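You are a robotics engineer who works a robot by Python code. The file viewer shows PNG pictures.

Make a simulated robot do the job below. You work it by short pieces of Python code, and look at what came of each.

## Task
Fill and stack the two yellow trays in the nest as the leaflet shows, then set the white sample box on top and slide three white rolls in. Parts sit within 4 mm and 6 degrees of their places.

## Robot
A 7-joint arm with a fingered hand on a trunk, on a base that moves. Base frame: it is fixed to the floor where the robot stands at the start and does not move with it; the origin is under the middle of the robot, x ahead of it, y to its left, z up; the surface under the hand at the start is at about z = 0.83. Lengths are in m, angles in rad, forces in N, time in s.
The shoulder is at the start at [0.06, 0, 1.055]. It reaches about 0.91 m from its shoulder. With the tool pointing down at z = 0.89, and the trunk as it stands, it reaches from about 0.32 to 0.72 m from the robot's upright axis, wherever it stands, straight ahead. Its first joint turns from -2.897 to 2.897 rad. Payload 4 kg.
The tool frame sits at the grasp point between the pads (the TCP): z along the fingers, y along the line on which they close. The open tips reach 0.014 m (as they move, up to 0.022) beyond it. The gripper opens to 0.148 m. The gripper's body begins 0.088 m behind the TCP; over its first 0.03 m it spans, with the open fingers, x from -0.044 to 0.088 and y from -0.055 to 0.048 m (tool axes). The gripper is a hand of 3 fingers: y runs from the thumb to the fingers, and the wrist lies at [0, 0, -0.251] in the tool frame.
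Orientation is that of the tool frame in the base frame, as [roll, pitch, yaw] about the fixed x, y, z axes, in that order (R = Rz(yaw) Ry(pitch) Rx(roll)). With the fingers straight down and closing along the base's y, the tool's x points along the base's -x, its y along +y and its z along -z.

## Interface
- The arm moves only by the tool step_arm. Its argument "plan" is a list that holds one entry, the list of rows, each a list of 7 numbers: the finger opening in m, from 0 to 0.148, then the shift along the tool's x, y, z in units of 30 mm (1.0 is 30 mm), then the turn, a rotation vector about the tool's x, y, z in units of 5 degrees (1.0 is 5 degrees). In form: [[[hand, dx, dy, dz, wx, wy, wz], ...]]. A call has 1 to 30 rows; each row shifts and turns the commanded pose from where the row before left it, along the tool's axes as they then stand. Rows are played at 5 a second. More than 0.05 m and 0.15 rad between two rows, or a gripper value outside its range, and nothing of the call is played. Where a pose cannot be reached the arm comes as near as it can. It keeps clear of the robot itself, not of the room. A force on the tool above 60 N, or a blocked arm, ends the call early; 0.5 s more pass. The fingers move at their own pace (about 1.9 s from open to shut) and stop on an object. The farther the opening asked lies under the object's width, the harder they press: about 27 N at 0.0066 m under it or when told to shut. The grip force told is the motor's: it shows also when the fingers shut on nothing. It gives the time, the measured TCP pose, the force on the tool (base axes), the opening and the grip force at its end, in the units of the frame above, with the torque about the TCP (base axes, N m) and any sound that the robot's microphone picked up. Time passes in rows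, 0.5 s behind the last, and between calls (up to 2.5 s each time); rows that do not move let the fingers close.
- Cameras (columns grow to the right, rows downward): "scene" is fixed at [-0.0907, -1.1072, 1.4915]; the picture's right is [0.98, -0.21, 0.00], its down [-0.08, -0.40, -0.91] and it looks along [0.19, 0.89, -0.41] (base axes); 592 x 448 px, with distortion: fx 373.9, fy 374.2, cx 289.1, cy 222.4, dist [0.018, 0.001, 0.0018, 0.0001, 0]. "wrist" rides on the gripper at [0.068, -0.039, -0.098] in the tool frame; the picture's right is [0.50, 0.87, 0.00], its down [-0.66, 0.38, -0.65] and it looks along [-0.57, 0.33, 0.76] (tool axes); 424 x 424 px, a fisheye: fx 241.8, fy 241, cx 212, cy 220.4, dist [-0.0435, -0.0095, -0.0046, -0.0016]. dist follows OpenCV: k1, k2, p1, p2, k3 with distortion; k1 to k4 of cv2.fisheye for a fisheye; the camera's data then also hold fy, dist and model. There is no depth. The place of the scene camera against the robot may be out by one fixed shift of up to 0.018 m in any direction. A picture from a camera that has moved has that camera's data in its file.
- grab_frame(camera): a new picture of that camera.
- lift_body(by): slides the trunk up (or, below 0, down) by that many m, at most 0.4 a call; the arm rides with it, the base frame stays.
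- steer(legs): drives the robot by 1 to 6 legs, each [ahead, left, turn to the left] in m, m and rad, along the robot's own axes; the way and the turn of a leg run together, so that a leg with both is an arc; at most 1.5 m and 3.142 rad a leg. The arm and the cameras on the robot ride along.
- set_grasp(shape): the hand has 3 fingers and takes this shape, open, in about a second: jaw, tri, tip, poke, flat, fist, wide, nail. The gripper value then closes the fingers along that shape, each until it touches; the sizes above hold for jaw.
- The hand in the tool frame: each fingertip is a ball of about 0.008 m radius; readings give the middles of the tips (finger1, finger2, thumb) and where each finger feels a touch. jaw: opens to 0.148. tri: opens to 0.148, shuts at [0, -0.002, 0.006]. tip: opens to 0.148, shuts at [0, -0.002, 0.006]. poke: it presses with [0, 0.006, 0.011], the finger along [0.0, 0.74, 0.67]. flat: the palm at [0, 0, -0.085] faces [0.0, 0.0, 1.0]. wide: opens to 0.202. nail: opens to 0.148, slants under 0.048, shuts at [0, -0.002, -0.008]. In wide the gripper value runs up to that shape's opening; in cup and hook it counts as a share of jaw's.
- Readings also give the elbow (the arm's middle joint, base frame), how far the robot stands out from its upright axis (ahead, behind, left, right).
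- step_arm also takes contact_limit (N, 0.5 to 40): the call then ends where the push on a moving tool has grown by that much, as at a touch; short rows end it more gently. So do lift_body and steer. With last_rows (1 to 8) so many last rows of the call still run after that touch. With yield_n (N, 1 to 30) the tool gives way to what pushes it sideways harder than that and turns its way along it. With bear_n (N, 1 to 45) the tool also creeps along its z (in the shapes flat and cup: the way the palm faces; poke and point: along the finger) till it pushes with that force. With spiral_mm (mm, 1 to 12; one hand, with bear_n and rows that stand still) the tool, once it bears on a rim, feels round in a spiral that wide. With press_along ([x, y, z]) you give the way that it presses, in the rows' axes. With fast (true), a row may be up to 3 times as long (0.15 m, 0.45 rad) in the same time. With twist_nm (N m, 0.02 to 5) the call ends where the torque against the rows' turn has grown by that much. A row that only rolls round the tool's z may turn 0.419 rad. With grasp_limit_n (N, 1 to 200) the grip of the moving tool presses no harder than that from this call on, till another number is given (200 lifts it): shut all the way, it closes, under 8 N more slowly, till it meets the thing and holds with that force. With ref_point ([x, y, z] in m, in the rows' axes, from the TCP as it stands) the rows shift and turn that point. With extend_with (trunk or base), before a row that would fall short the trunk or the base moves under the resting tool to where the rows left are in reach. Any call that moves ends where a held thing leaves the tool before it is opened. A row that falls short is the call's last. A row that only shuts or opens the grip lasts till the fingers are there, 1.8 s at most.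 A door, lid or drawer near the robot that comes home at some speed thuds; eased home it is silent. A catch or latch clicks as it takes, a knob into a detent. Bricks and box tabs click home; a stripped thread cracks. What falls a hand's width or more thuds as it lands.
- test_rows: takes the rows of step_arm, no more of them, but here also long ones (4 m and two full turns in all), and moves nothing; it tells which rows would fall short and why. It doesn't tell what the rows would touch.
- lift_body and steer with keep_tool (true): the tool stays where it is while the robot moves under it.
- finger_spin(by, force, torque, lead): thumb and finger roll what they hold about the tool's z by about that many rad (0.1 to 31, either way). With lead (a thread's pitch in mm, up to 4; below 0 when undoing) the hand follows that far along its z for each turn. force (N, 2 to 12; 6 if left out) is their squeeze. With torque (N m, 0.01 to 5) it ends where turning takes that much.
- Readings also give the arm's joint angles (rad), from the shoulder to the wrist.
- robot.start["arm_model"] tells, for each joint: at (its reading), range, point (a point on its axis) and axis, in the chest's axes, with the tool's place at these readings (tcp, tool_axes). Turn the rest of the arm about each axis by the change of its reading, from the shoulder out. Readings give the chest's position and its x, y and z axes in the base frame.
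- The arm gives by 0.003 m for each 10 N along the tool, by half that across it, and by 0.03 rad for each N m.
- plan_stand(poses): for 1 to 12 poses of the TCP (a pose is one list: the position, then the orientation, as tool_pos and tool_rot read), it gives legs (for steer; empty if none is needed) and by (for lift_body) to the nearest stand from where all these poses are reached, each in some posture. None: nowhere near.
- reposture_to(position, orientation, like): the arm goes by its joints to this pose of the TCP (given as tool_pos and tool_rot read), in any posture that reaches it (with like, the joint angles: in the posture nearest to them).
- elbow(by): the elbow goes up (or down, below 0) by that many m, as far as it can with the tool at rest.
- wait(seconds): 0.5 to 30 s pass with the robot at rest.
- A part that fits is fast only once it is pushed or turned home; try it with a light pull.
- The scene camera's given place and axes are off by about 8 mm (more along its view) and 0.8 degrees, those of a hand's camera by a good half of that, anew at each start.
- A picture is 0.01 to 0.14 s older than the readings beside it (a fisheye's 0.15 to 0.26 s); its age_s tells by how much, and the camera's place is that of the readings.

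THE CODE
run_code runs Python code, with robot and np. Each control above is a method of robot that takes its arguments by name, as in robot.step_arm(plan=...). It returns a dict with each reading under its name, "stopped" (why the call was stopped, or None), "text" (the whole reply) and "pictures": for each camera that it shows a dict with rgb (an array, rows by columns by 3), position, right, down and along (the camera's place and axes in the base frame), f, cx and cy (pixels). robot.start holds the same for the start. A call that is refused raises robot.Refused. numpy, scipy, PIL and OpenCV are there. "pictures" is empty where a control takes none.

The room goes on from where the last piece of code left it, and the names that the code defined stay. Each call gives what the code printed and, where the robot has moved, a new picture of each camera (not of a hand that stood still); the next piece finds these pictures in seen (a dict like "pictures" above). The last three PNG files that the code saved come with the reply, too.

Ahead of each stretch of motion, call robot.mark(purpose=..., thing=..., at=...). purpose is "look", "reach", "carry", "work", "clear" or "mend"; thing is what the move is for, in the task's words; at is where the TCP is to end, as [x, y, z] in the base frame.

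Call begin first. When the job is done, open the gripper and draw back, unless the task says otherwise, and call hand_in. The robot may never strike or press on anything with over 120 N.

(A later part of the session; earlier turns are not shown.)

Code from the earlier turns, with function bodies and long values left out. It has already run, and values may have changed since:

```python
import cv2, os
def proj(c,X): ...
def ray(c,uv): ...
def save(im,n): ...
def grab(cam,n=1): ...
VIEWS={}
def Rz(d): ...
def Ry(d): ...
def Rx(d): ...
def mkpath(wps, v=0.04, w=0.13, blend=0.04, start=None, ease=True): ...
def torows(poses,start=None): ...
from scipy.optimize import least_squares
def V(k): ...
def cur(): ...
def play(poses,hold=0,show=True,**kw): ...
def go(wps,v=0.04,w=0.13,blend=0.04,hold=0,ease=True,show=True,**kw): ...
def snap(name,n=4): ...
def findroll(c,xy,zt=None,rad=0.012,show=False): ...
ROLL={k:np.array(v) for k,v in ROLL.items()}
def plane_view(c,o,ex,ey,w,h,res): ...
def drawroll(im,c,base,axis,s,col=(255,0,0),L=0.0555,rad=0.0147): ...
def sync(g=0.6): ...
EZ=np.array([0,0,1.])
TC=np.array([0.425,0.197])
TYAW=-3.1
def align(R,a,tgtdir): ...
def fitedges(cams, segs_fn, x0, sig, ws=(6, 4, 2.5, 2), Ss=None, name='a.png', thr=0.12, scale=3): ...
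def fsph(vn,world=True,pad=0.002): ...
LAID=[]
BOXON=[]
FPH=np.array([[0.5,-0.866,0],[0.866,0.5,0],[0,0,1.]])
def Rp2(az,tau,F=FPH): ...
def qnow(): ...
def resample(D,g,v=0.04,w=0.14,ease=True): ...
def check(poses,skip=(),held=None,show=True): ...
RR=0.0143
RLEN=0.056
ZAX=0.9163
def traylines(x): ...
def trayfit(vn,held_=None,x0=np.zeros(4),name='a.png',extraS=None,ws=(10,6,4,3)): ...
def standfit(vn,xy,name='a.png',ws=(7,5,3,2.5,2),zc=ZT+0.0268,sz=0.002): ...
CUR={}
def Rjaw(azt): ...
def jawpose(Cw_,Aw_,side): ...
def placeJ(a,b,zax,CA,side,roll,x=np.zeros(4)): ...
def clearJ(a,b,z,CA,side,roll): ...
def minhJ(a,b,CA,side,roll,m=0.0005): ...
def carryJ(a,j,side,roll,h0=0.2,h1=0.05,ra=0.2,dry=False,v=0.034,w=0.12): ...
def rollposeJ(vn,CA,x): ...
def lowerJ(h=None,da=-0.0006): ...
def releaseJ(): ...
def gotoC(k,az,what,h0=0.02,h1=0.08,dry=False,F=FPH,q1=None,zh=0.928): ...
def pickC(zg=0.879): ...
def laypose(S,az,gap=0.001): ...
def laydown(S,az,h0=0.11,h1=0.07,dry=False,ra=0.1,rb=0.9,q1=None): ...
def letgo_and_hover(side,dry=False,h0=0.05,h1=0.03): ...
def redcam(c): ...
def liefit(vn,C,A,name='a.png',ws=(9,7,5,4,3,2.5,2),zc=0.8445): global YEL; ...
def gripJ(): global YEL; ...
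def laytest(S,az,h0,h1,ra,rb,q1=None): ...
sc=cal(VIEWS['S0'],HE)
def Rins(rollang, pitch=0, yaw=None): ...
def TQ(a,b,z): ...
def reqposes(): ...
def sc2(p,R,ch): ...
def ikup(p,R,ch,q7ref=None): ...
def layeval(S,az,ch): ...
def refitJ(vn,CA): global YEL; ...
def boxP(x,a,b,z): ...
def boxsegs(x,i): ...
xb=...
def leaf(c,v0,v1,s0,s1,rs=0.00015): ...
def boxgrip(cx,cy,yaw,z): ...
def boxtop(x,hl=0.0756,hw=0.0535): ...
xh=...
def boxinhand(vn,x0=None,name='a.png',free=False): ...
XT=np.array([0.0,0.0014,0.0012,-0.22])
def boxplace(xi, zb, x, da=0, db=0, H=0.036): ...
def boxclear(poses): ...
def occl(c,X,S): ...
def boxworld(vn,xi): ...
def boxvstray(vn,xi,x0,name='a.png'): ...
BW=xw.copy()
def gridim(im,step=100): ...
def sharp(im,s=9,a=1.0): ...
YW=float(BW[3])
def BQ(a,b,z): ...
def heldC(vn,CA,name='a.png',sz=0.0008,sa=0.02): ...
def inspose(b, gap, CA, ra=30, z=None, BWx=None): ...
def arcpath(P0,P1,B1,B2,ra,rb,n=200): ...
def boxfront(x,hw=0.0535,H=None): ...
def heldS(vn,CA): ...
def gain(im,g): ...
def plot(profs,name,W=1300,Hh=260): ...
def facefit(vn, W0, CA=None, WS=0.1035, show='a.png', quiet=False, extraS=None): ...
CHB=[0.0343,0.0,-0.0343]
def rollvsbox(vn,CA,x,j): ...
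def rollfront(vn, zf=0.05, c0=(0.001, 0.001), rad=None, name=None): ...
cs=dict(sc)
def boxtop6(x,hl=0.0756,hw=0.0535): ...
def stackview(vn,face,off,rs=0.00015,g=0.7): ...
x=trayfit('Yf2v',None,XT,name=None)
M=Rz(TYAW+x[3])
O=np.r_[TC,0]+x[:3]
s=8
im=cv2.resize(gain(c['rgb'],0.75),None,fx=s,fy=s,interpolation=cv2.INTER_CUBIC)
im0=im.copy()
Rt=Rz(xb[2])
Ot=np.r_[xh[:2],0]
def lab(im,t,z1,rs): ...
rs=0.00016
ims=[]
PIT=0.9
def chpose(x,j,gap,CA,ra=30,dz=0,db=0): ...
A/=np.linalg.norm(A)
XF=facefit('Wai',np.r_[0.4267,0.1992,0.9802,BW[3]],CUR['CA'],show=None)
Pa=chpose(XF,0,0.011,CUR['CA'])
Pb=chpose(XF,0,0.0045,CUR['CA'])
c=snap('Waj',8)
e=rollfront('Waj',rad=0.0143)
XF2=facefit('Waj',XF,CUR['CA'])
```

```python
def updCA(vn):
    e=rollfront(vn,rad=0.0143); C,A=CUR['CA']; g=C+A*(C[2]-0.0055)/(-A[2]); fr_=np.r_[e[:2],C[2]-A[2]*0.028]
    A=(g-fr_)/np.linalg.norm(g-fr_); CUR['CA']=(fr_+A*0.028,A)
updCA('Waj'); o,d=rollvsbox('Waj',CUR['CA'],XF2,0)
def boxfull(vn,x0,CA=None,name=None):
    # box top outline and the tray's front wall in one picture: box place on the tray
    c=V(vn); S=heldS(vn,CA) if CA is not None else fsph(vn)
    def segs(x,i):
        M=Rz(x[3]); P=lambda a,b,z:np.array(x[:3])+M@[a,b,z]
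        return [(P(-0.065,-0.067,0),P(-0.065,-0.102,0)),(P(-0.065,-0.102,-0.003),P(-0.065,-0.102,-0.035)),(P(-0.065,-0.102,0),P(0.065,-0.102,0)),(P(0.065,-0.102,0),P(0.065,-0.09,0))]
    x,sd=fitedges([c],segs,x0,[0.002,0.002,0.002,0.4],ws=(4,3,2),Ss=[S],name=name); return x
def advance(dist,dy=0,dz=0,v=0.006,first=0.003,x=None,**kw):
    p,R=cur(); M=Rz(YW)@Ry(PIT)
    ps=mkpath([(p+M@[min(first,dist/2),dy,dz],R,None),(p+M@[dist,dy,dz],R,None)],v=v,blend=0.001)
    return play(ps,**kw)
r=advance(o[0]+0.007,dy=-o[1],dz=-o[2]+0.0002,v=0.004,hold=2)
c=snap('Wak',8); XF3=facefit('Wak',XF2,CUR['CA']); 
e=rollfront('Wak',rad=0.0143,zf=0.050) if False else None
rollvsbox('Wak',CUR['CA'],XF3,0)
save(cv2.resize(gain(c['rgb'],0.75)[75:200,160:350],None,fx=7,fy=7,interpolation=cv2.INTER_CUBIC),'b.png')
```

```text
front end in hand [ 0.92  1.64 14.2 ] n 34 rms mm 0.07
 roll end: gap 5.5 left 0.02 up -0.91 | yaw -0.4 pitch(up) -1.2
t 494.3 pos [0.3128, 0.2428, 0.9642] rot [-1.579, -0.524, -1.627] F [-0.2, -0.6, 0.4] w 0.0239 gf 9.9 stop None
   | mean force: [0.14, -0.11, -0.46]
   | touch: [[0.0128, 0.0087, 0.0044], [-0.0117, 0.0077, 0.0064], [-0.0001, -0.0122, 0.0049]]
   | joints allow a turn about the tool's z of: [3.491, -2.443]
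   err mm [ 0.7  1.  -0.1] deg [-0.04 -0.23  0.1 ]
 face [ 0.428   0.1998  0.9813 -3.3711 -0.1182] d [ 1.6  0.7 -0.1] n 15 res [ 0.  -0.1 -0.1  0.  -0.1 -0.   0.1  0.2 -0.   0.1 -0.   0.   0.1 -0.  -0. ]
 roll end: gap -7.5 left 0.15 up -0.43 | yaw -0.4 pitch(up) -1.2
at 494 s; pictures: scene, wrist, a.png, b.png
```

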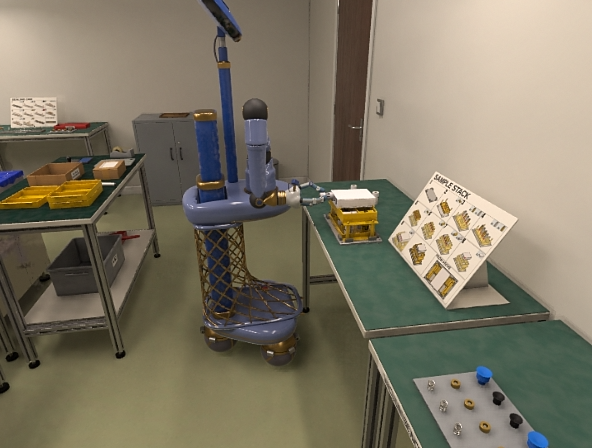

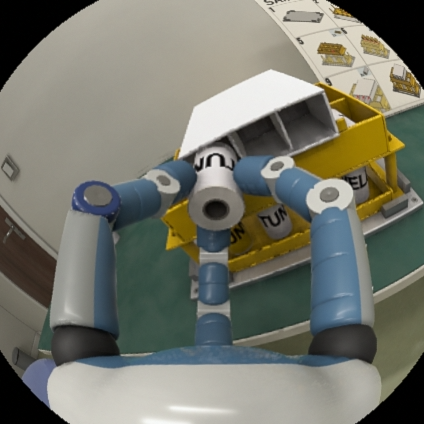

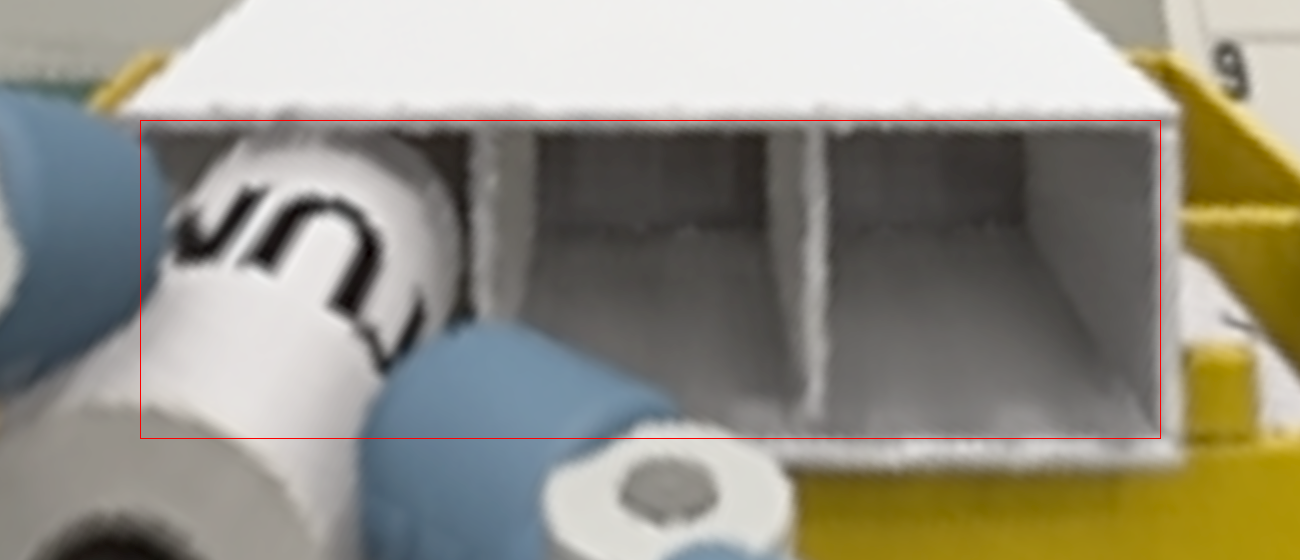

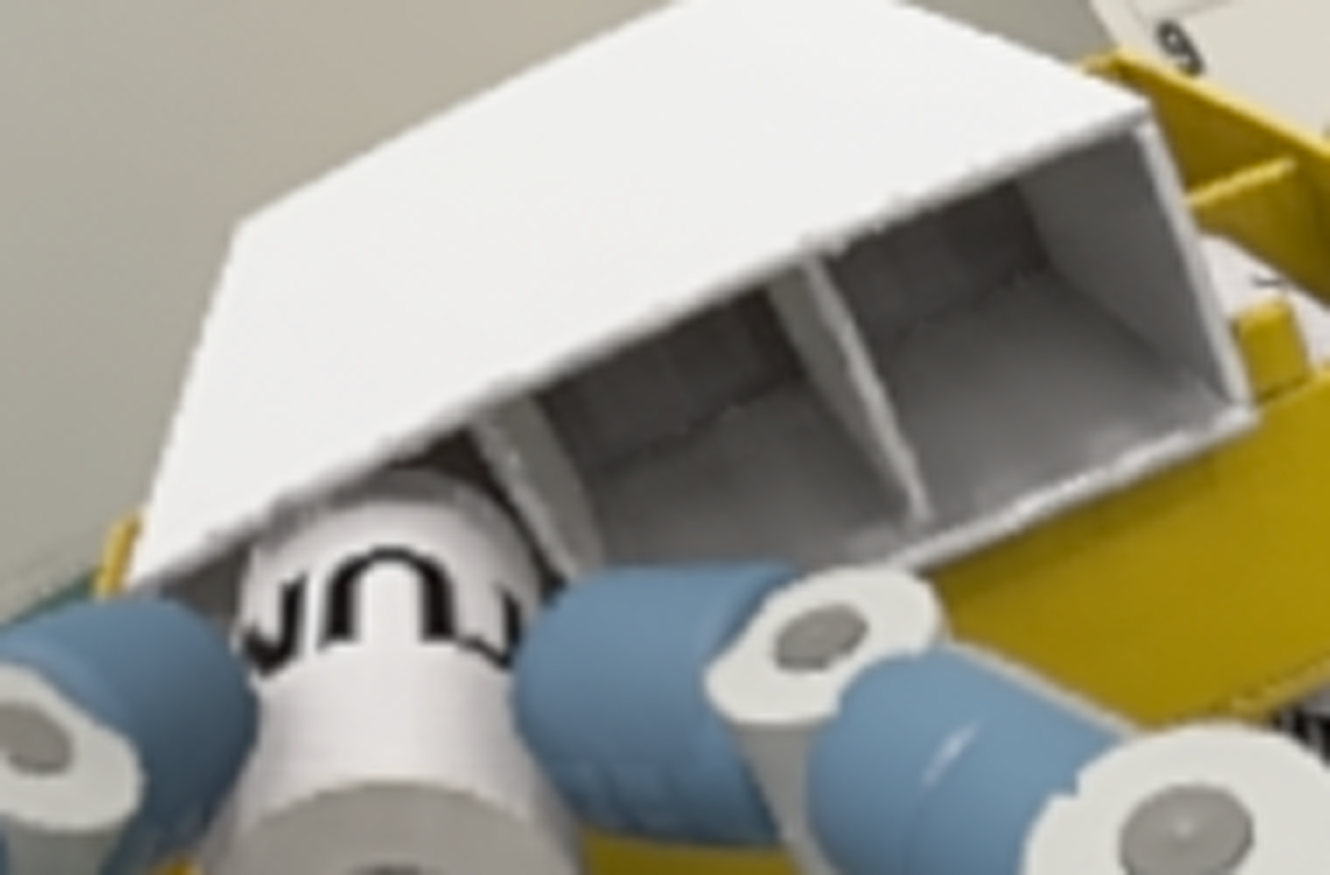

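```python
robot.mark(purpose='work',thing='slide the white roll into the left channel',at=[float(v) for v in cur()[0]+Rz(YW)@[0.0255,0,0]])
r=advance(0.0255,dy=-0.0001,dz=0.0002,v=0.007,hold=2)
c=snap('Wal',8); XF4=facefit('Wal',XF3,CUR['CA']); rollvsbox('Wal',CUR['CA'],XF4,0)
save(cv2.resize(gain(c['rgb'],0.75)[65:240,130:400],None,fx=5,fy=5,interpolation=cv2.INTER_CUBIC),'b.png')
```

```text
t 496.0 pos [0.3379, 0.2405, 0.9636] rot [-1.58, -0.524, -1.627] F [-0.6, 0.0, 0.1] w 0.0239 gf 10.8 stop None
   | mean force: [-0.12, 0.37, -0.28]
   | touch: [[0.0135, 0.0094, 0.0051], [-0.0114, 0.0076, 0.0063], [-0.0007, -0.0117, 0.0047]]
   | joints allow a turn about the tool's z of: [3.491, -2.443]
   err mm [ 0.3  0.4 -0.5] deg [-0.03 -0.18  0.07]
 face [ 0.4282  0.1988  0.9811 -3.3591  0.0459] d [ 0.2 -1.  -0.2] n 11 res [ 0.1 -0.  -0.1  0.1 -0.   0.1 -0.   0.  -0.1 -0.1 -0. ]
 roll end: gap -32.4 left 0.26 up -0.96 | yaw -0.5 pitch(up) -1.3
at 496 s; pictures: scene, wrist, a.png, b.png
```

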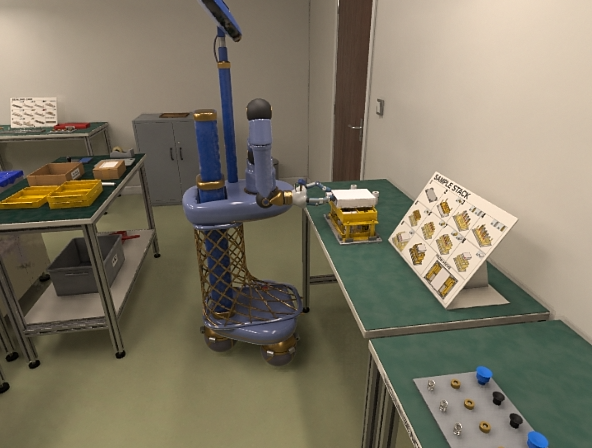

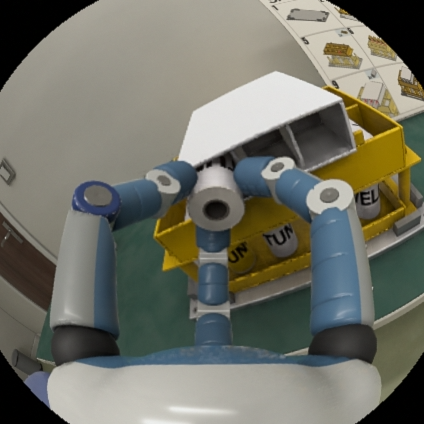

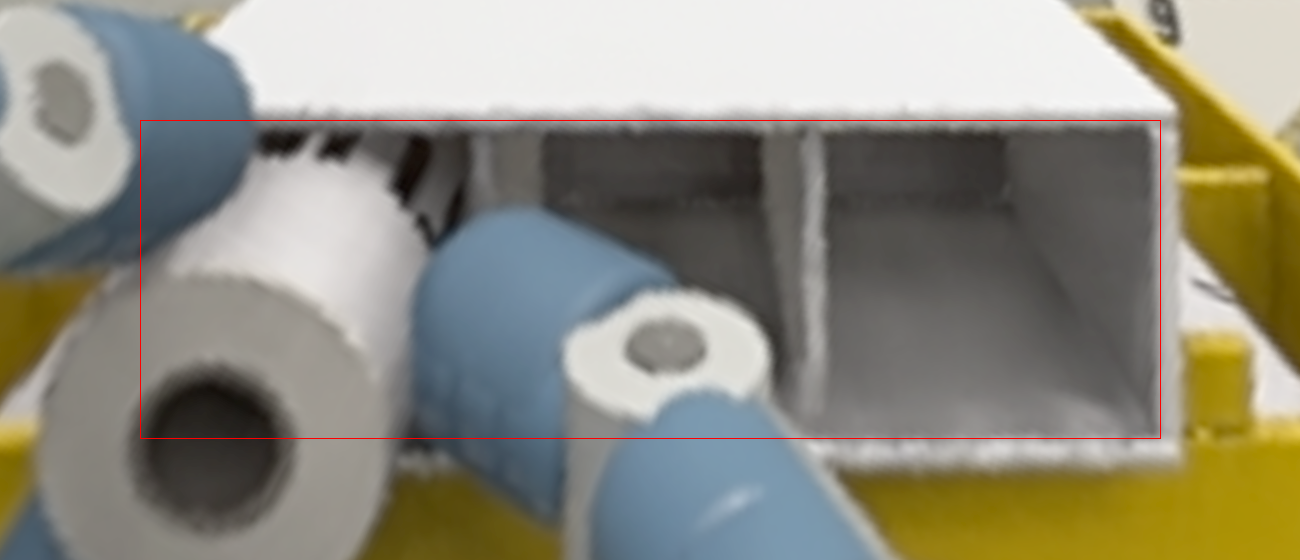

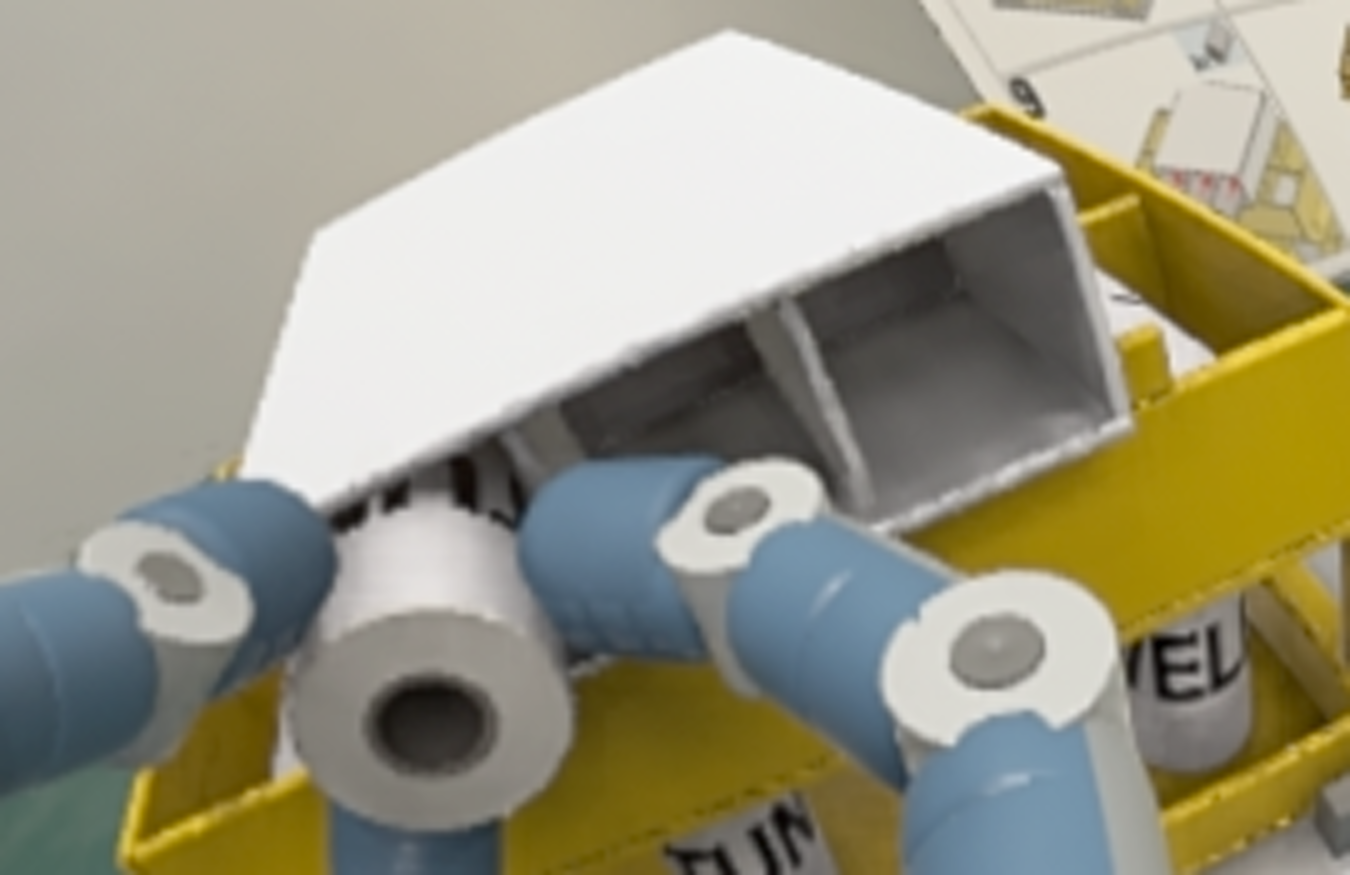

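```python
def letgo_back(back=0.024):
    p,R=cur(); M=Rz(YW)@Ry(PIT); q=p+M@[-back,0,-0.0007]
    robot.mark(purpose='clear',thing='white roll: let go to push on its end',at=[float(v) for v in q])
    r=play([(p,R,0.039)],hold=0,show=False); return go([(q,R,None)],v=0.011,hold=2)
def rearS(x,j,P):
    R=Rz(x[3])@Rx(x[4]); return np.array([[*(x[:3]+R@[-0.075-s,CHB[j],-0.0195]),0.0145] for s in np.linspace(-0.005,max(P-0.011,-0.004),4)])
def rearfit(vn,x,j,P0,name='b.png',S=None):
    # rear face of a roll lying in channel j: hole and outer rim, mid-level edges
    c=V(vn); g=c['rgb'][...,2].astype(np.float32); R=Rz(x[3])@Rx(x[4]); S=fsph(vn,pad=0.001) if S is None else S
    y=np.array([P0,CHB[j],-0.0195]); y0=y.copy(); th=np.radians(np.arange(0,360,10))
    pt=lambda y,r,t:x[:3]+(R@np.stack([-0.075-y[0]+0*t*r,y[1]+r*np.cos(t),y[2]+r*np.sin(t)])).T
    for Wd in(0.0035,0.002,0.0015):
        ob=[]
        for r0 in(0.0063,0.0143):
            ok=~occl(c,pt(y,r0+0*th,th),S)
            for t in th[ok]:
                rs=np.arange(r0-Wd,r0+Wd,0.00005); uv=proj(c,pt(y,rs,t+0*rs)).astype(np.float32); pr=cv2.remap(g,uv[:,0][None],uv[:,1][None],cv2.INTER_CUBIC)[0]
                gr=(pr[14:]-pr[:-14]); gr=gr if r0<0.01 else np.abs(gr); k=int(np.argmax(gr*np.exp(-0.5*((rs[7:-7]-r0)/Wd)**2)))
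                if gr[k]>12 and 0<k<len(gr)-1: ob.append((r0,uv[k+7].astype(float)))
        def f(y):
            r=[]
            for r0,uv in ob:
                o=(c['position']-x[:3])@R; d=ray(c,uv)[0]@R; q=o+d*(-0.075-y[0]-o[0])/d[0]; r.append((np.hypot(q[1]-y[1],q[2]-y[2])-(r0+(y[3] if r0<0.01 else 0)))/0.0003)
            r=np.array(r); return np.r_[r/(1+(r/1.5)**2)**0.35,(y[:3]-y0)/[0.005,0.0015,0.0003],y[3]/0.0006]
        s_=least_squares(f,np.r_[y,0],x_scale=[1e-3]*4); y=s_.x[:3]
    print(' roll %d stands out %.1f mm, left %.1f, height %.1f, n %d'%(j,y[0]*1000,(y[1]-CHB[j])*1000,(y[2]+0.0195)*1000,len(ob)))
    if name:
        im=cv2.resize(gain(c['rgb'],0.8),None,fx=8,fy=8,interpolation=cv2.INTER_CUBIC)
        for r0 in(0.0063,0.0143):
            for u in proj(c,pt(y,r0+0*th,th)): cv2.circle(im,tuple(np.int32((u+.5)*8)),2,(255,0,0),-1)
        m=np.clip(np.int32(proj(c,pt(y,0*th,th))[0]),60,364)*8; save(im[m[1]-400:m[1]+400,m[0]-480:m[0]+480],name)
    return y
r=letgo_back(); c=snap('Wam',8); XF5=facefit('Wam',XF4,None,extraS=rearS(XF4,0,0.0236)); y=rearfit('Wam',XF5,0,0.0236)
# depth of the back wall, from the first picture
cc=V('Wai'); Rf=Rz(XF[3])@Ry(PIT); E=XF[:3]+Rz(XF[3])@[-0.075,0,-0.0338]
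fl=plane_view(cc,E+Rf@[0.07,0.05,0],-Rf[:,1],-Rf[:,0],0.1,0.08,0.0001)[...,2].astype(float)
plot([('middle, 0=70mm deep',fl[:,400:600].mean(1)*2),('right',fl[:,740:940].mean(1)*2)],'c.png')
```

```text
t 498.7 pos [0.3136, 0.242, 0.9637] rot [-1.58, -0.522, -1.628] F [0.5, 0.4, -0.3] w 0.0399 gf 0.1 stop None
   | mean force: [0.08, 0.01, -0.43]
   | joints allow a turn about the tool's z of: [3.491, -2.443]
   err mm [-0.   0.4 -0.1] deg [ 0.08 -0.18  0.02]
 face [ 0.428   0.1991  0.978  -3.1889 -0.107 ] d [-0.2  0.3 -3.1] n 15 res [ 0.1 -0.1 -0.  -0.3 -0.3  0.1  0.1  0.2  0.1  0.2 -0.2  0.1 -0.  -0.1 -0. ]
 roll 0 stands out 23.4 mm, left -1.0, height -0.7, n 70
at 499 s; pictures: scene, wrist, a.png, b.png, c.png
```

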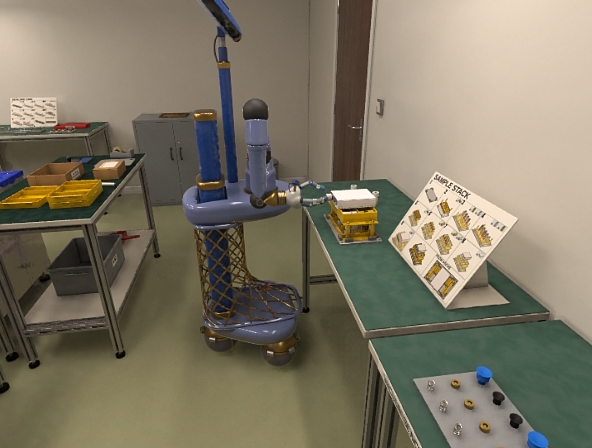

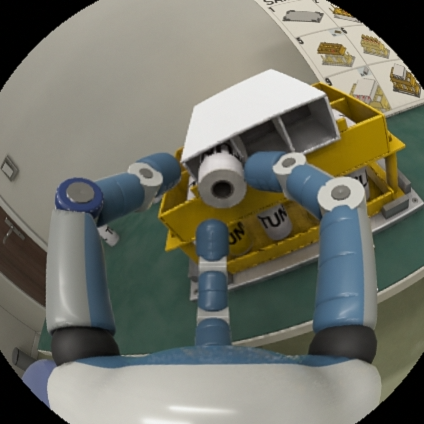

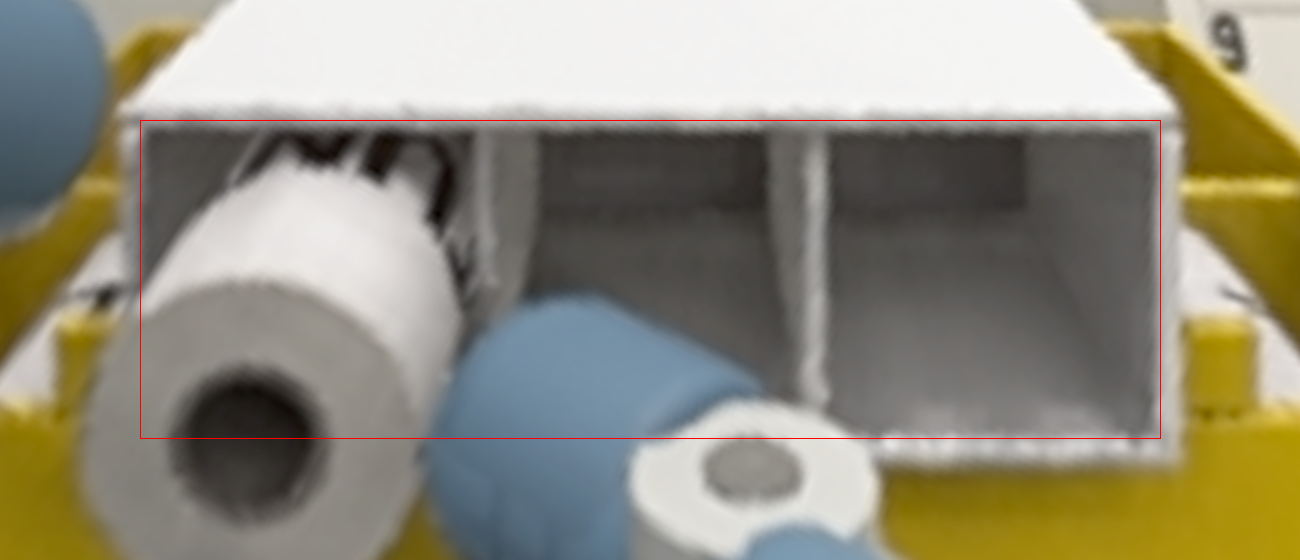

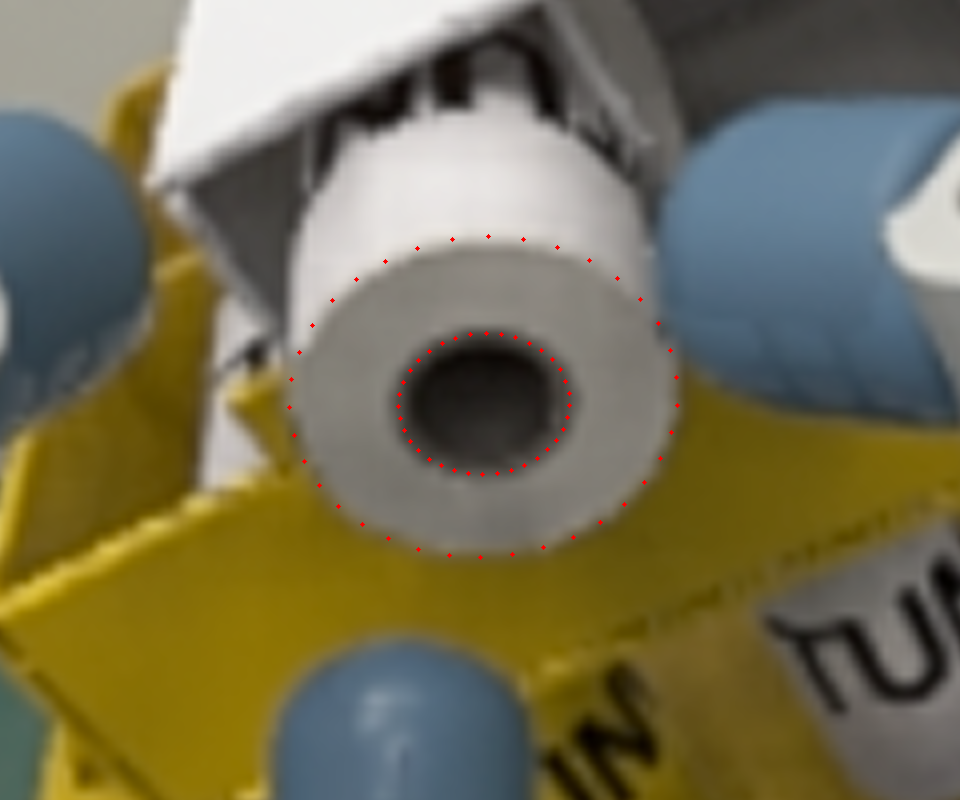

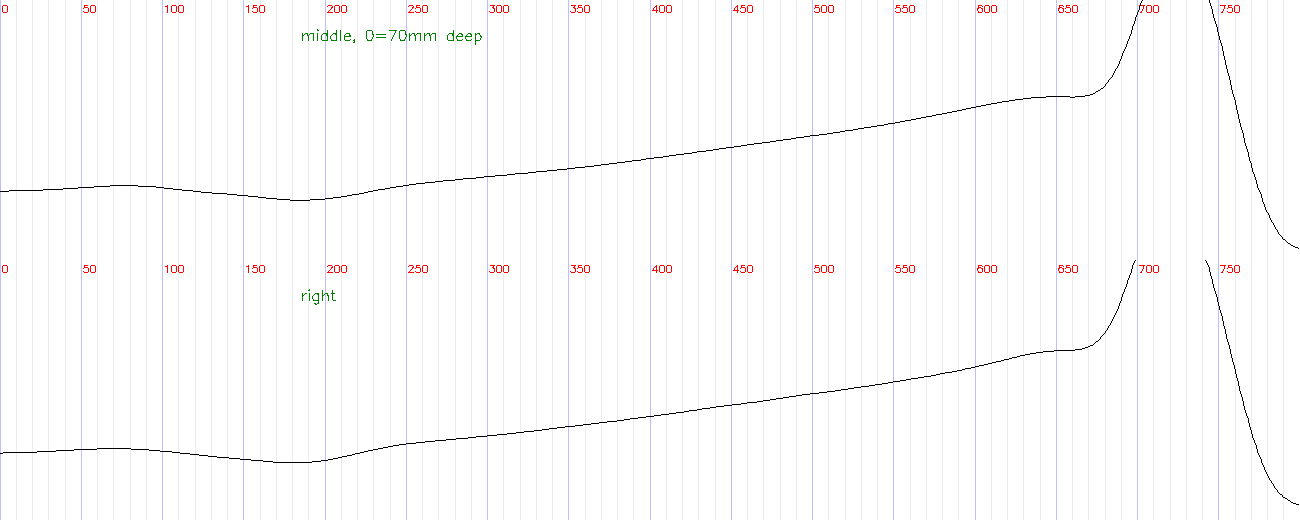

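```python
def backedge(vn,x):
    c=V(vn); g=c['rgb'][...,2].astype(np.float32); R=Rz(x[3])@Rx(x[4]); zs=np.arange(0.008,-0.008,-0.0001); out=[]
    for b0 in(-0.035,0,0.035):
        pr=np.array([cv2.remap(g,*[u.astype(np.float32)[None] for u in proj(c,x[:3]+(R@np.array([[0.075]*21,np.linspace(b0-0.014,b0+0.014,21),[z]*21])).T).T],cv2.INTER_CUBIC).mean() for z in zs])
        out.append(zs[np.argmax(pr>0.5*(pr[:15].mean()+pr[-15:].mean()))])
    return np.array(out)
def rimz(vn,x):
    c=V(vn); g=c['rgb'].astype(np.float32); R=Rz(x[3])@Rx(x[4]); zs=np.arange(-0.028,-0.048,-0.0001)
    pr=np.array([cv2.remap(g[...,0],*[u.astype(np.float32)[None] for u in proj(c,x[:3]+(R@np.array([[-0.064]*15,np.linspace(-0.085,-0.097,15),[z]*15])).T).T],cv2.INTER_CUBIC).mean() for z in zs])
    return zs[np.argmax(pr)]
for vn,x in(('Wai',XF),('Waj',XF2),('Wak',XF3),('Wal',XF4),('Wam',XF5)):
    print(vn,'back edge over front',np.round(backedge(vn,x)*1000,1),'rim under the front top',round(rimz(vn,x)*1000,1))
print(np.round(traylines(np.zeros(4)),4) if True else '')
cs2=dict(sc); cs2['rgb']=grab('scene',12)['rgb']
save(np.vstack([lab(gain(plane_view(c_,BQ(-0.1,-0.053,0.99),Rz(YW)[:,0],-EZ,0.2,0.085,rs),0.7),n_,0.99,rs) for c_,n_ in((cs,'before'),(cs2,'now'))]),'a.png')
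```

```text
Wai back edge over front [-4.1 -4.2 -4.1] rim under the front top -40.4
Waj back edge over front [-3.7 -3.7 -3.5] rim under the front top -40.3
Wak back edge over front [-3.5 -3.7 -3.8] rim under the front top -40.2
Wal back edge over front [-3.5 -3.7 -4. ] rim under the front top -40.2
Wam back edge over front [-0.3 -0.2 -0.3] rim under the front top -37.7
[[[0.4836 0.0967 0.9375]
  [0.485  0.1226 0.9375]]

 [[0.4859 0.1406 0.9375]
  [0.4917 0.2465 0.9375]]

 [[0.4926 0.2644 0.9375]
  [0.4941 0.2904 0.9375]]

 [[0.3705 0.3009 0.9375]
  [0.4904 0.2944 0.9375]]

 [[0.3559 0.1036 0.9375]
  [0.3574 0.1296 0.9375]]

 [[0.3583 0.1475 0.9375]
  [0.3641 0.2534 0.9375]]

 [[0.365  0.2714 0.9375]
  [0.3664 0.2973 0.9375]]

 [[0.3596 0.0996 0.9375]
  [0.4795 0.0931 0.9375]]

 [[0.4199 0.1021 0.9325]
  [0.4301 0.2919 0.9325]]]
at 499 s; pictures: a.png
```

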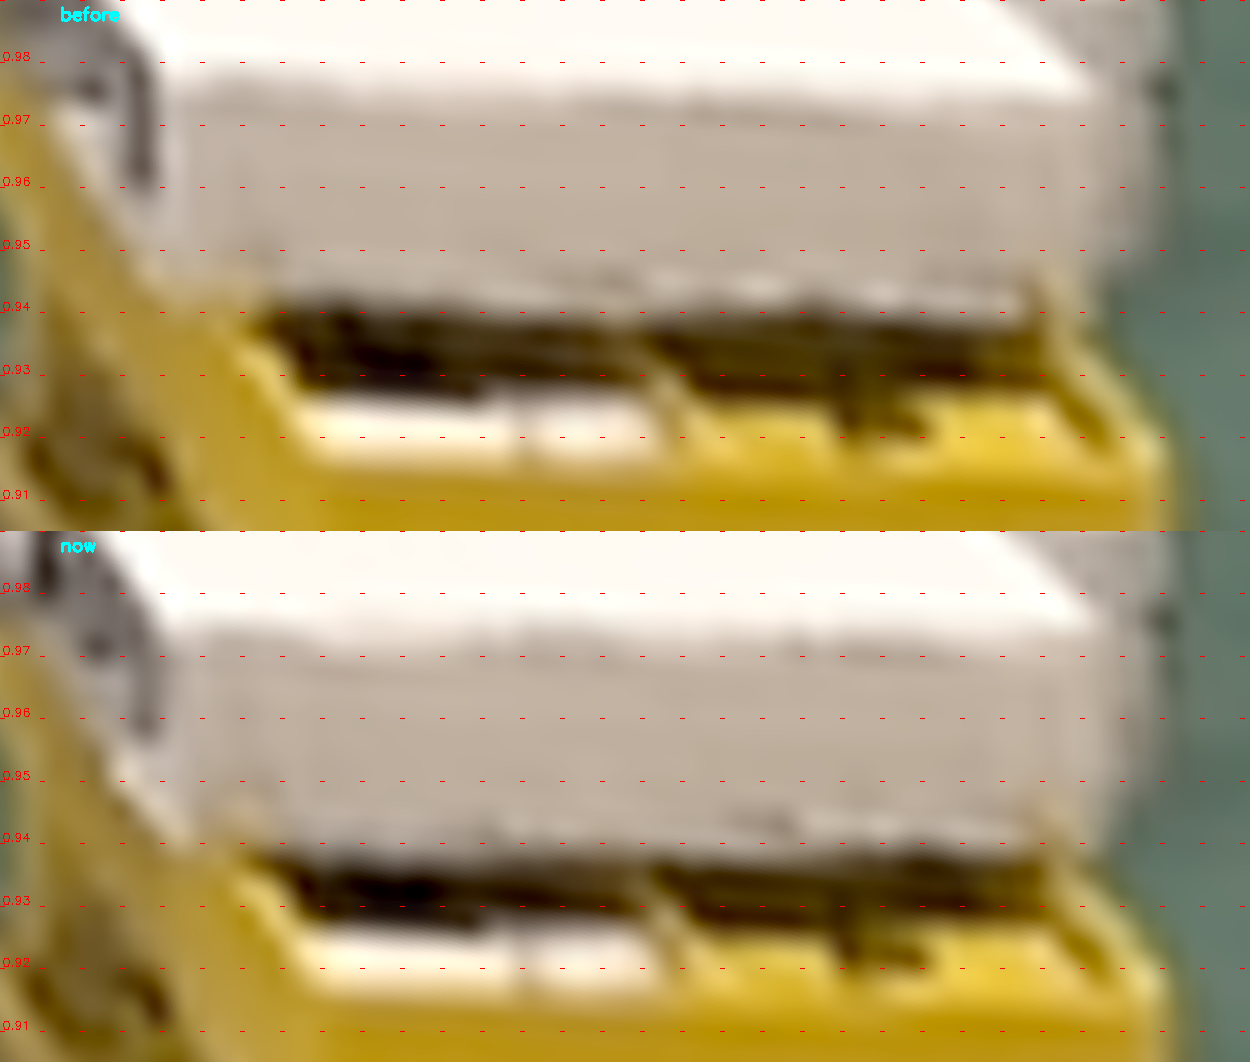

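```python
PIT=0.1
def pushin(vn,x,j,y,P=0.008,v=0.005):
    v_=VIEWS[vn]; Rf=Rz(x[3])@Rx(x[4]); p,R=cur(); d=Rf[:,0]
    tip=lambda a:x[:3]+Rf@[-0.075-a,0.6*y[1]+0.4*CHB[j],-0.0196]-v_['tR']@[0,0.0005,0.0137]-v_['tp']+p
    now=((x[:3]-v_['tp'])@d-0.075-0.0137); print(' tips stand',round(now*1000,1),'off the face; roll',round(y[0]*1000,1)); assert now>y[0]+0.002
    p0=tip(now); robot.mark(purpose='work',thing='push the white roll home in the sample box',at=[float(t) for t in tip(P)])
    ps=[(p0,R,0.022),(p0,R,0.005)]; ps+=mkpath([(tip(P),R,None)],v=v,start=ps[-1])
    r=play(ps,hold=2); print(r['fingertips']); return r
r=pushin('Wam',XF5,0,y)
c=snap('Wan',8); XF6=facefit('Wan',XF5,None,extraS=rearS(XF5,0,0.008)); print('tips off the face',round(((XF6[:3]-VIEWS['Wan']['tp'])@Rz(XF6[3])[:,0]-0.075-0.0137)*1000,1),'rim',round(rimz('Wan',XF6)*1000,1),np.round(backedge('Wan',XF6)*1000,1))
```

```text
tips stand 27.9 off the face; roll 23.4
t 501.2 pos [0.3315, 0.2386, 0.9599] rot [-1.58, -0.521, -1.629] F [-1.6, -0.5, 0.3] w 0.0051 gf 0.0 stop None
   | mean force: [-1.76, 0.22, 0.02]
   | touch: [[0.0092, 0.0011, 0.0149], -, [0.0038, -0.0109, 0.0145]]
   | joints allow a turn about the tool's z of: [3.491, -2.443]
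   err mm [-1.8  0.6  1. ] deg [ 0.14 -0.19 -0.04]
[[0.0093, 0.0051, 0.0063], [-0.0088, 0.0046, 0.0057], [0.0008, -0.0097, 0.0064]]
 face [ 0.4286  0.1982  0.9788 -3.2804  0.3374] d [ 0.6 -0.9  0.8] n 15 res [-0.1 -0.1 -0.2 -0.1 -0.1  0.1  0.2  0.3  0.2  0.  -0.3  0.2  0.2  0.  -0. ]
tips off the face 10.6 rim -37.7 [-0.2 -0.4 -0.7]
at 501 s; pictures: scene, wrist, a.png
```

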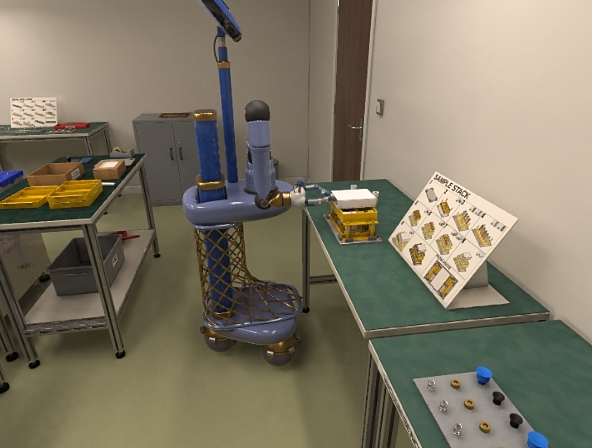

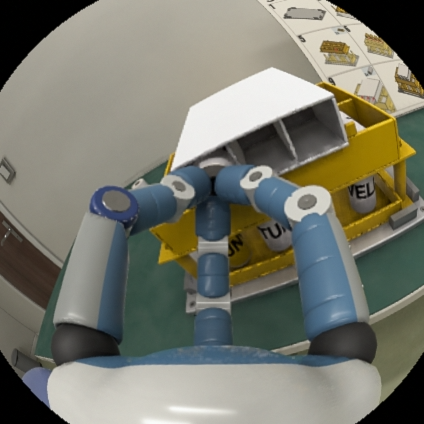

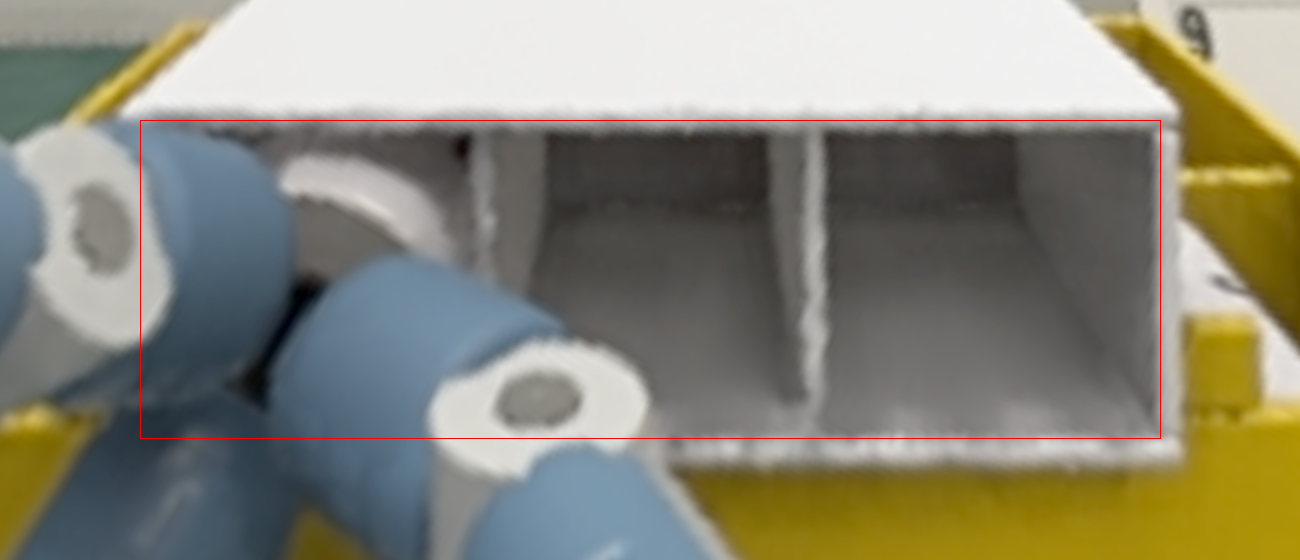

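```python
def backoff(dist=0.022,g=0.042):
    p,R=cur(); q=p+Rz(YW)@[-dist,0,0.002]
    robot.mark(purpose='clear',thing='white roll in the sample box',at=[float(v) for v in q])
    ps=mkpath([(q,R,None)],v=0.009); ps=[(a,b,0.005 if i<1 else g) for i,(a,b,_) in enumerate(ps)]
    return play(ps,hold=2)
r=backoff(); c=snap('Wao',8); XF7=facefit('Wao',XF6,None,extraS=rearS(XF6,0,0.008)); y=rearfit('Wao',XF7,0,0.008); print('rim',round(rimz('Wao',XF7)*1000,1),np.round(backedge('Wao',XF7)*1000,1))
```

```text
t 502.5 pos [0.3127, 0.2393, 0.9611] rot [-1.58, -0.521, -1.629] F [0.0, 0.3, 1.6] w 0.0428 gf 0.0 stop None
   | mean force: [-0.05, -0.3, 0.03]
   | joints allow a turn about the tool's z of: [3.491, -2.443]
   err mm [ 1.3 -0.   0.2] deg [ 0.14 -0.19 -0.04]
 face [ 0.4291  0.1988  0.9787 -3.1355  0.1623] d [ 0.5  0.6 -0. ] n 18 res [-0.   0.5 -0.  -0.  -0.  -0.2 -0.2 -0.1  0.1  0.2  0.1  0.2  0.1 -0.2 -0.  -0.1 -0.1 -0. ]
 roll 0 stands out 6.8 mm, left -1.4, height -0.5, n 71
rim -37.8 [-0.4 -0.4 -0.4]
at 503 s; pictures: scene, wrist, a.png, b.png
```

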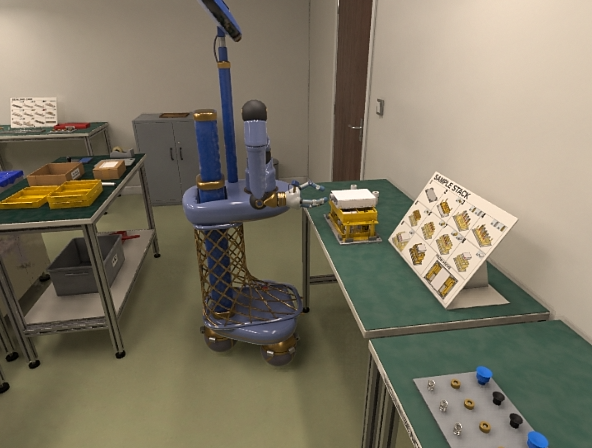

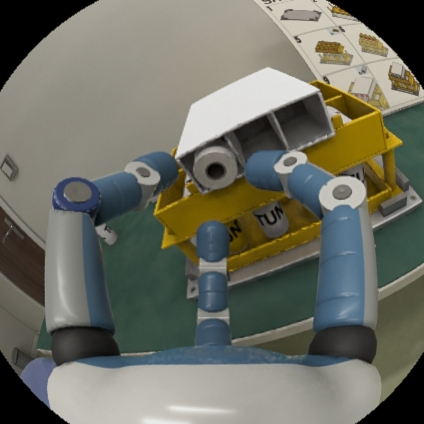

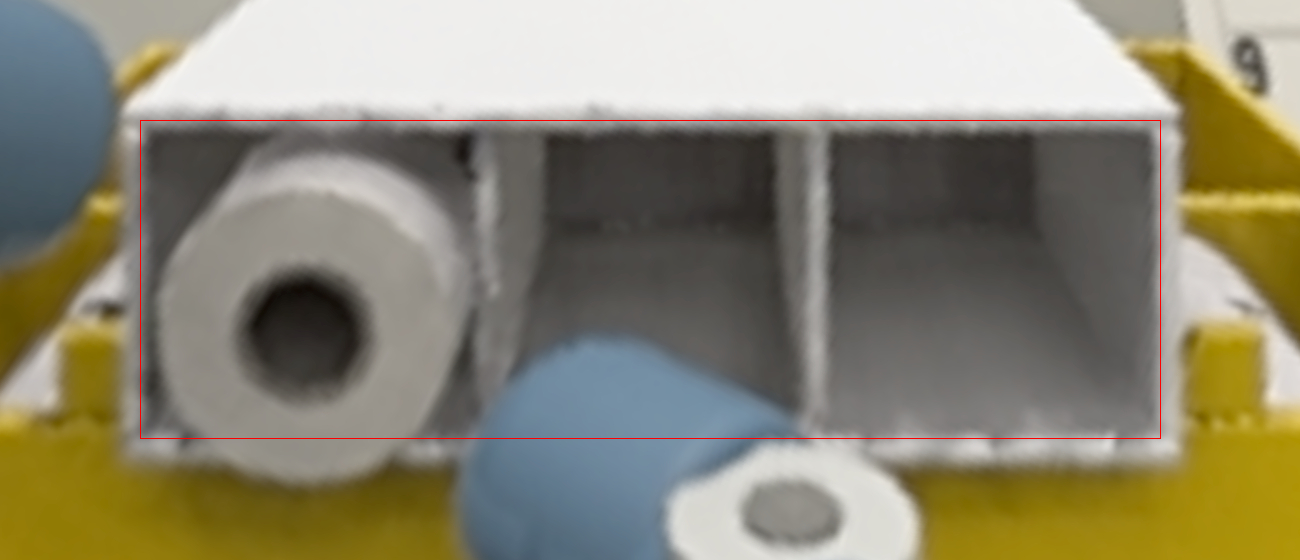

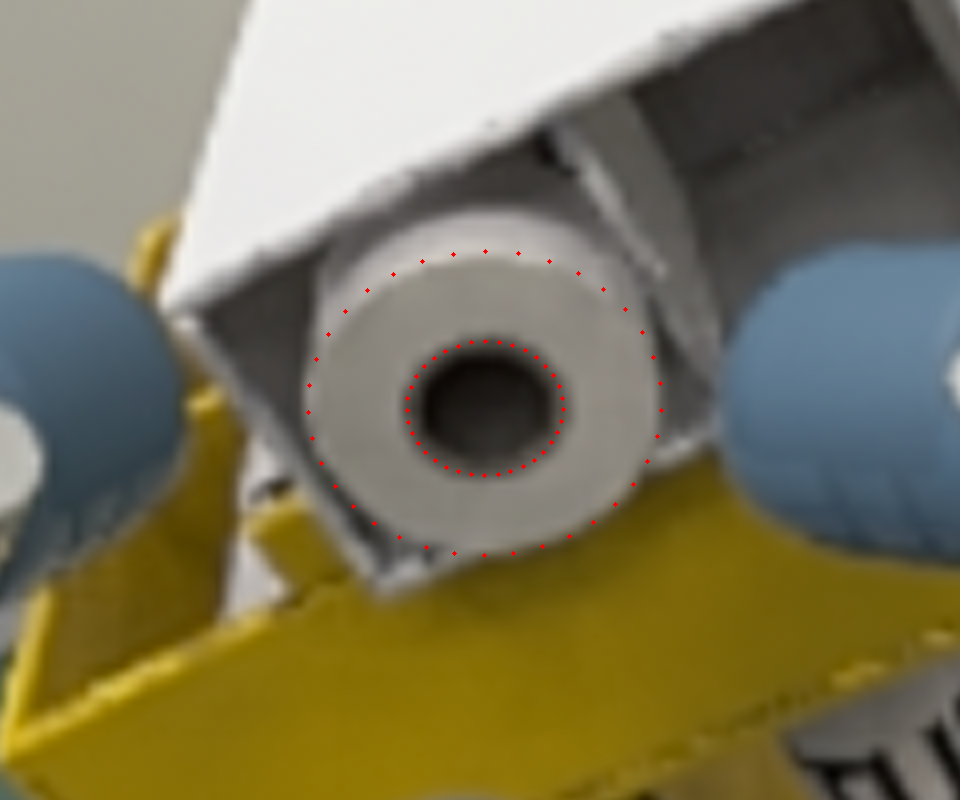

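```python
BOXON.append(((-0.079,0.034,0.9565),(0.005,0.0145,0.0145)))
def tonext(k,az,B1,B2,ra=0.05,rb=0.85,dry=True):
    R=Rp2(az,0,FPH); Ph=(np.r_[ROLL[k],0.93],R)
    poses=resample(arcpath(cur(),Ph,np.array(B1),np.array(B2),ra,rb),0.042,v=0.04,w=0.13)
    rows=check(poses); t=robot.test_rows(plan=[torows(poses[:30])])['text']; print(t[:200],'zmax',round(max(p[2] for p,_,_ in poses),3))
    if dry: return
    assert 'every row is in reach' in t and min(r_[1] for r_ in rows)>0.012
    robot.mark(purpose='reach',thing='white roll',at=[float(ROLL[k][0]),float(ROLL[k][1]),0.881])
    r=play(poses,hold=2,grasp_limit_n=10); c=snap(k+'a'); f=findroll(c,ROLL[k]); print('hole',np.round(f[0],4),np.round((f[0]-ROLL[k])*1000,1),f[1:],qnow())
    CUR.clear(); CUR.update(k=k,az=az,what='white roll',R=R,xy=f[0],F=FPH); CUR['C']=standfit(k+'a',f[0],ws=(4,3,2))
tonext('Wb',55,[-0.04,0.02,0.12],[-0.02,0,0.12])
tonext('Wb',55,[-0.05,0.05,0.10],[-0.03,0,0.10])
```

```text
rows 25
 hand sta:21 sta:22 sta:22 sta:23 sta:24 sta:26 sta:27 sta:25 sta:23 sta:25 sta:31 sta:38 sta:44 sta:51 sta:58 sta:66 sta:74 sta:81 sta:91 sta:103 Wb:105 Wb:88 Wb:65 Wb:42 Wb:32
 arm 0.082 0.152 qmin [ 0.22  0.27  0.    1.43 -0.    1.04 -0.54] qmax [ 1.74  0.71  0.    2.4   1.45  1.56 -0.13] none 0
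every row is in reach
fingertips at the last pose, as now bent (base frame): [[0.647, 0.453, 0.924], [0.642, 0.403, 0.924], [0.602, 0.432, 0.924]] zmax 1.037
rows 25
 hand sta:23 sta:25 sta:29 sta:32 sta:35 sta:36 sta:36 sta:33 sta:28 sta:24 sta:27 sta:33 sta:39 sta:46 sta:53 sta:61 sta:69 sta:74 sta:83 sta:96 Wb:97 Wb:81 Wb:61 Wb:41 Wb:32
 arm 0.077 0.152 qmin [ 0.22  0.26  0.    1.43 -0.    1.04 -0.59] qmax [ 1.75  0.72  0.    2.41  1.44  1.56 -0.13] none 0
every row is in reach
fingertips at the last pose, as now bent (base frame): [[0.646, 0.453, 0.924], [0.642, 0.403, 0.924], [0.601, 0.432, 0.924]] zmax 1.022
at 503 s; pictures: scene, wrist
```

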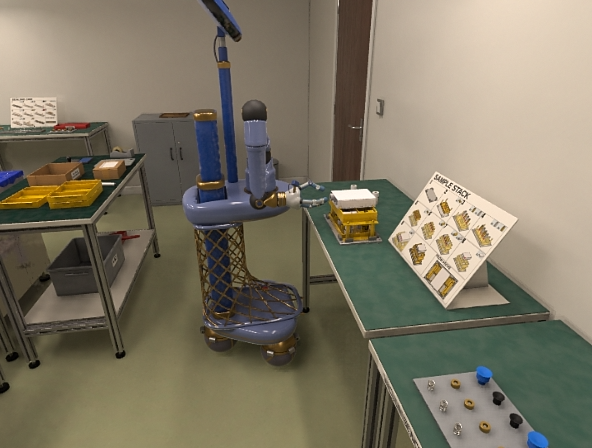

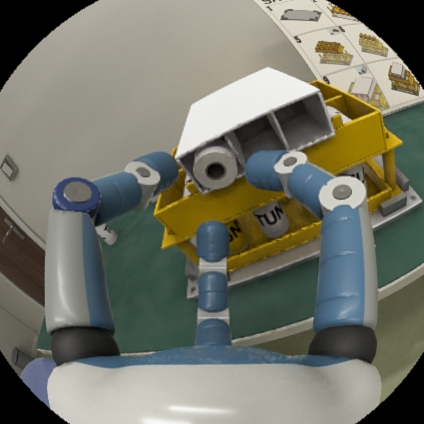

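```python
tonext('Wb',55,[-0.05,0.045,0.115],[-0.03,0,0.10],dry=False)
```

```text
rows 25
 hand sta:24 sta:28 sta:30 sta:33 sta:34 sta:36 sta:36 sta:33 sta:29 sta:26 sta:30 sta:36 sta:42 sta:48 sta:55 sta:63 sta:70 sta:76 sta:84 sta:96 Wb:99 Wb:82 Wb:61 Wb:41 Wb:32
 arm 0.079 0.152 qmin [ 0.22  0.26  0.    1.43 -0.    1.04 -0.57] qmax [ 1.75  0.71  0.    2.41  1.44  1.56 -0.13] none 0
every row is in reach
fingertips at the last pose, as now bent (base frame): [[0.647, 0.453, 0.924], [0.642, 0.403, 0.924], [0.601, 0.432, 0.924]] zmax 1.029
t 508.0 pos [0.6293, 0.4312, 0.9282] rot [3.141, 0.001, 1.475] F [1.0, 0.8, 0.4] w 0.043 gf 0.0 stop None
   | mean force: [-0.18, 0.12, -0.57]
   | joints allow a turn about the tool's z of: [3.665, -3.491]
   err mm [-0.6  2.1 -1.8] deg [-0.06 -0.03 -0.49]
hole [0.629 0.431] [-0.9  1.9] (121.0, 12.9, 48) [ 0.391  0.686  0.265  1.436 -0.195  1.044  0.009]
fit n 120 inl 112 med 0.25
Wba roll at [0.6288 0.4311 0.8588] shift [-0.2  0.1]
at 508 s; pictures: scene, wrist, a.png
```

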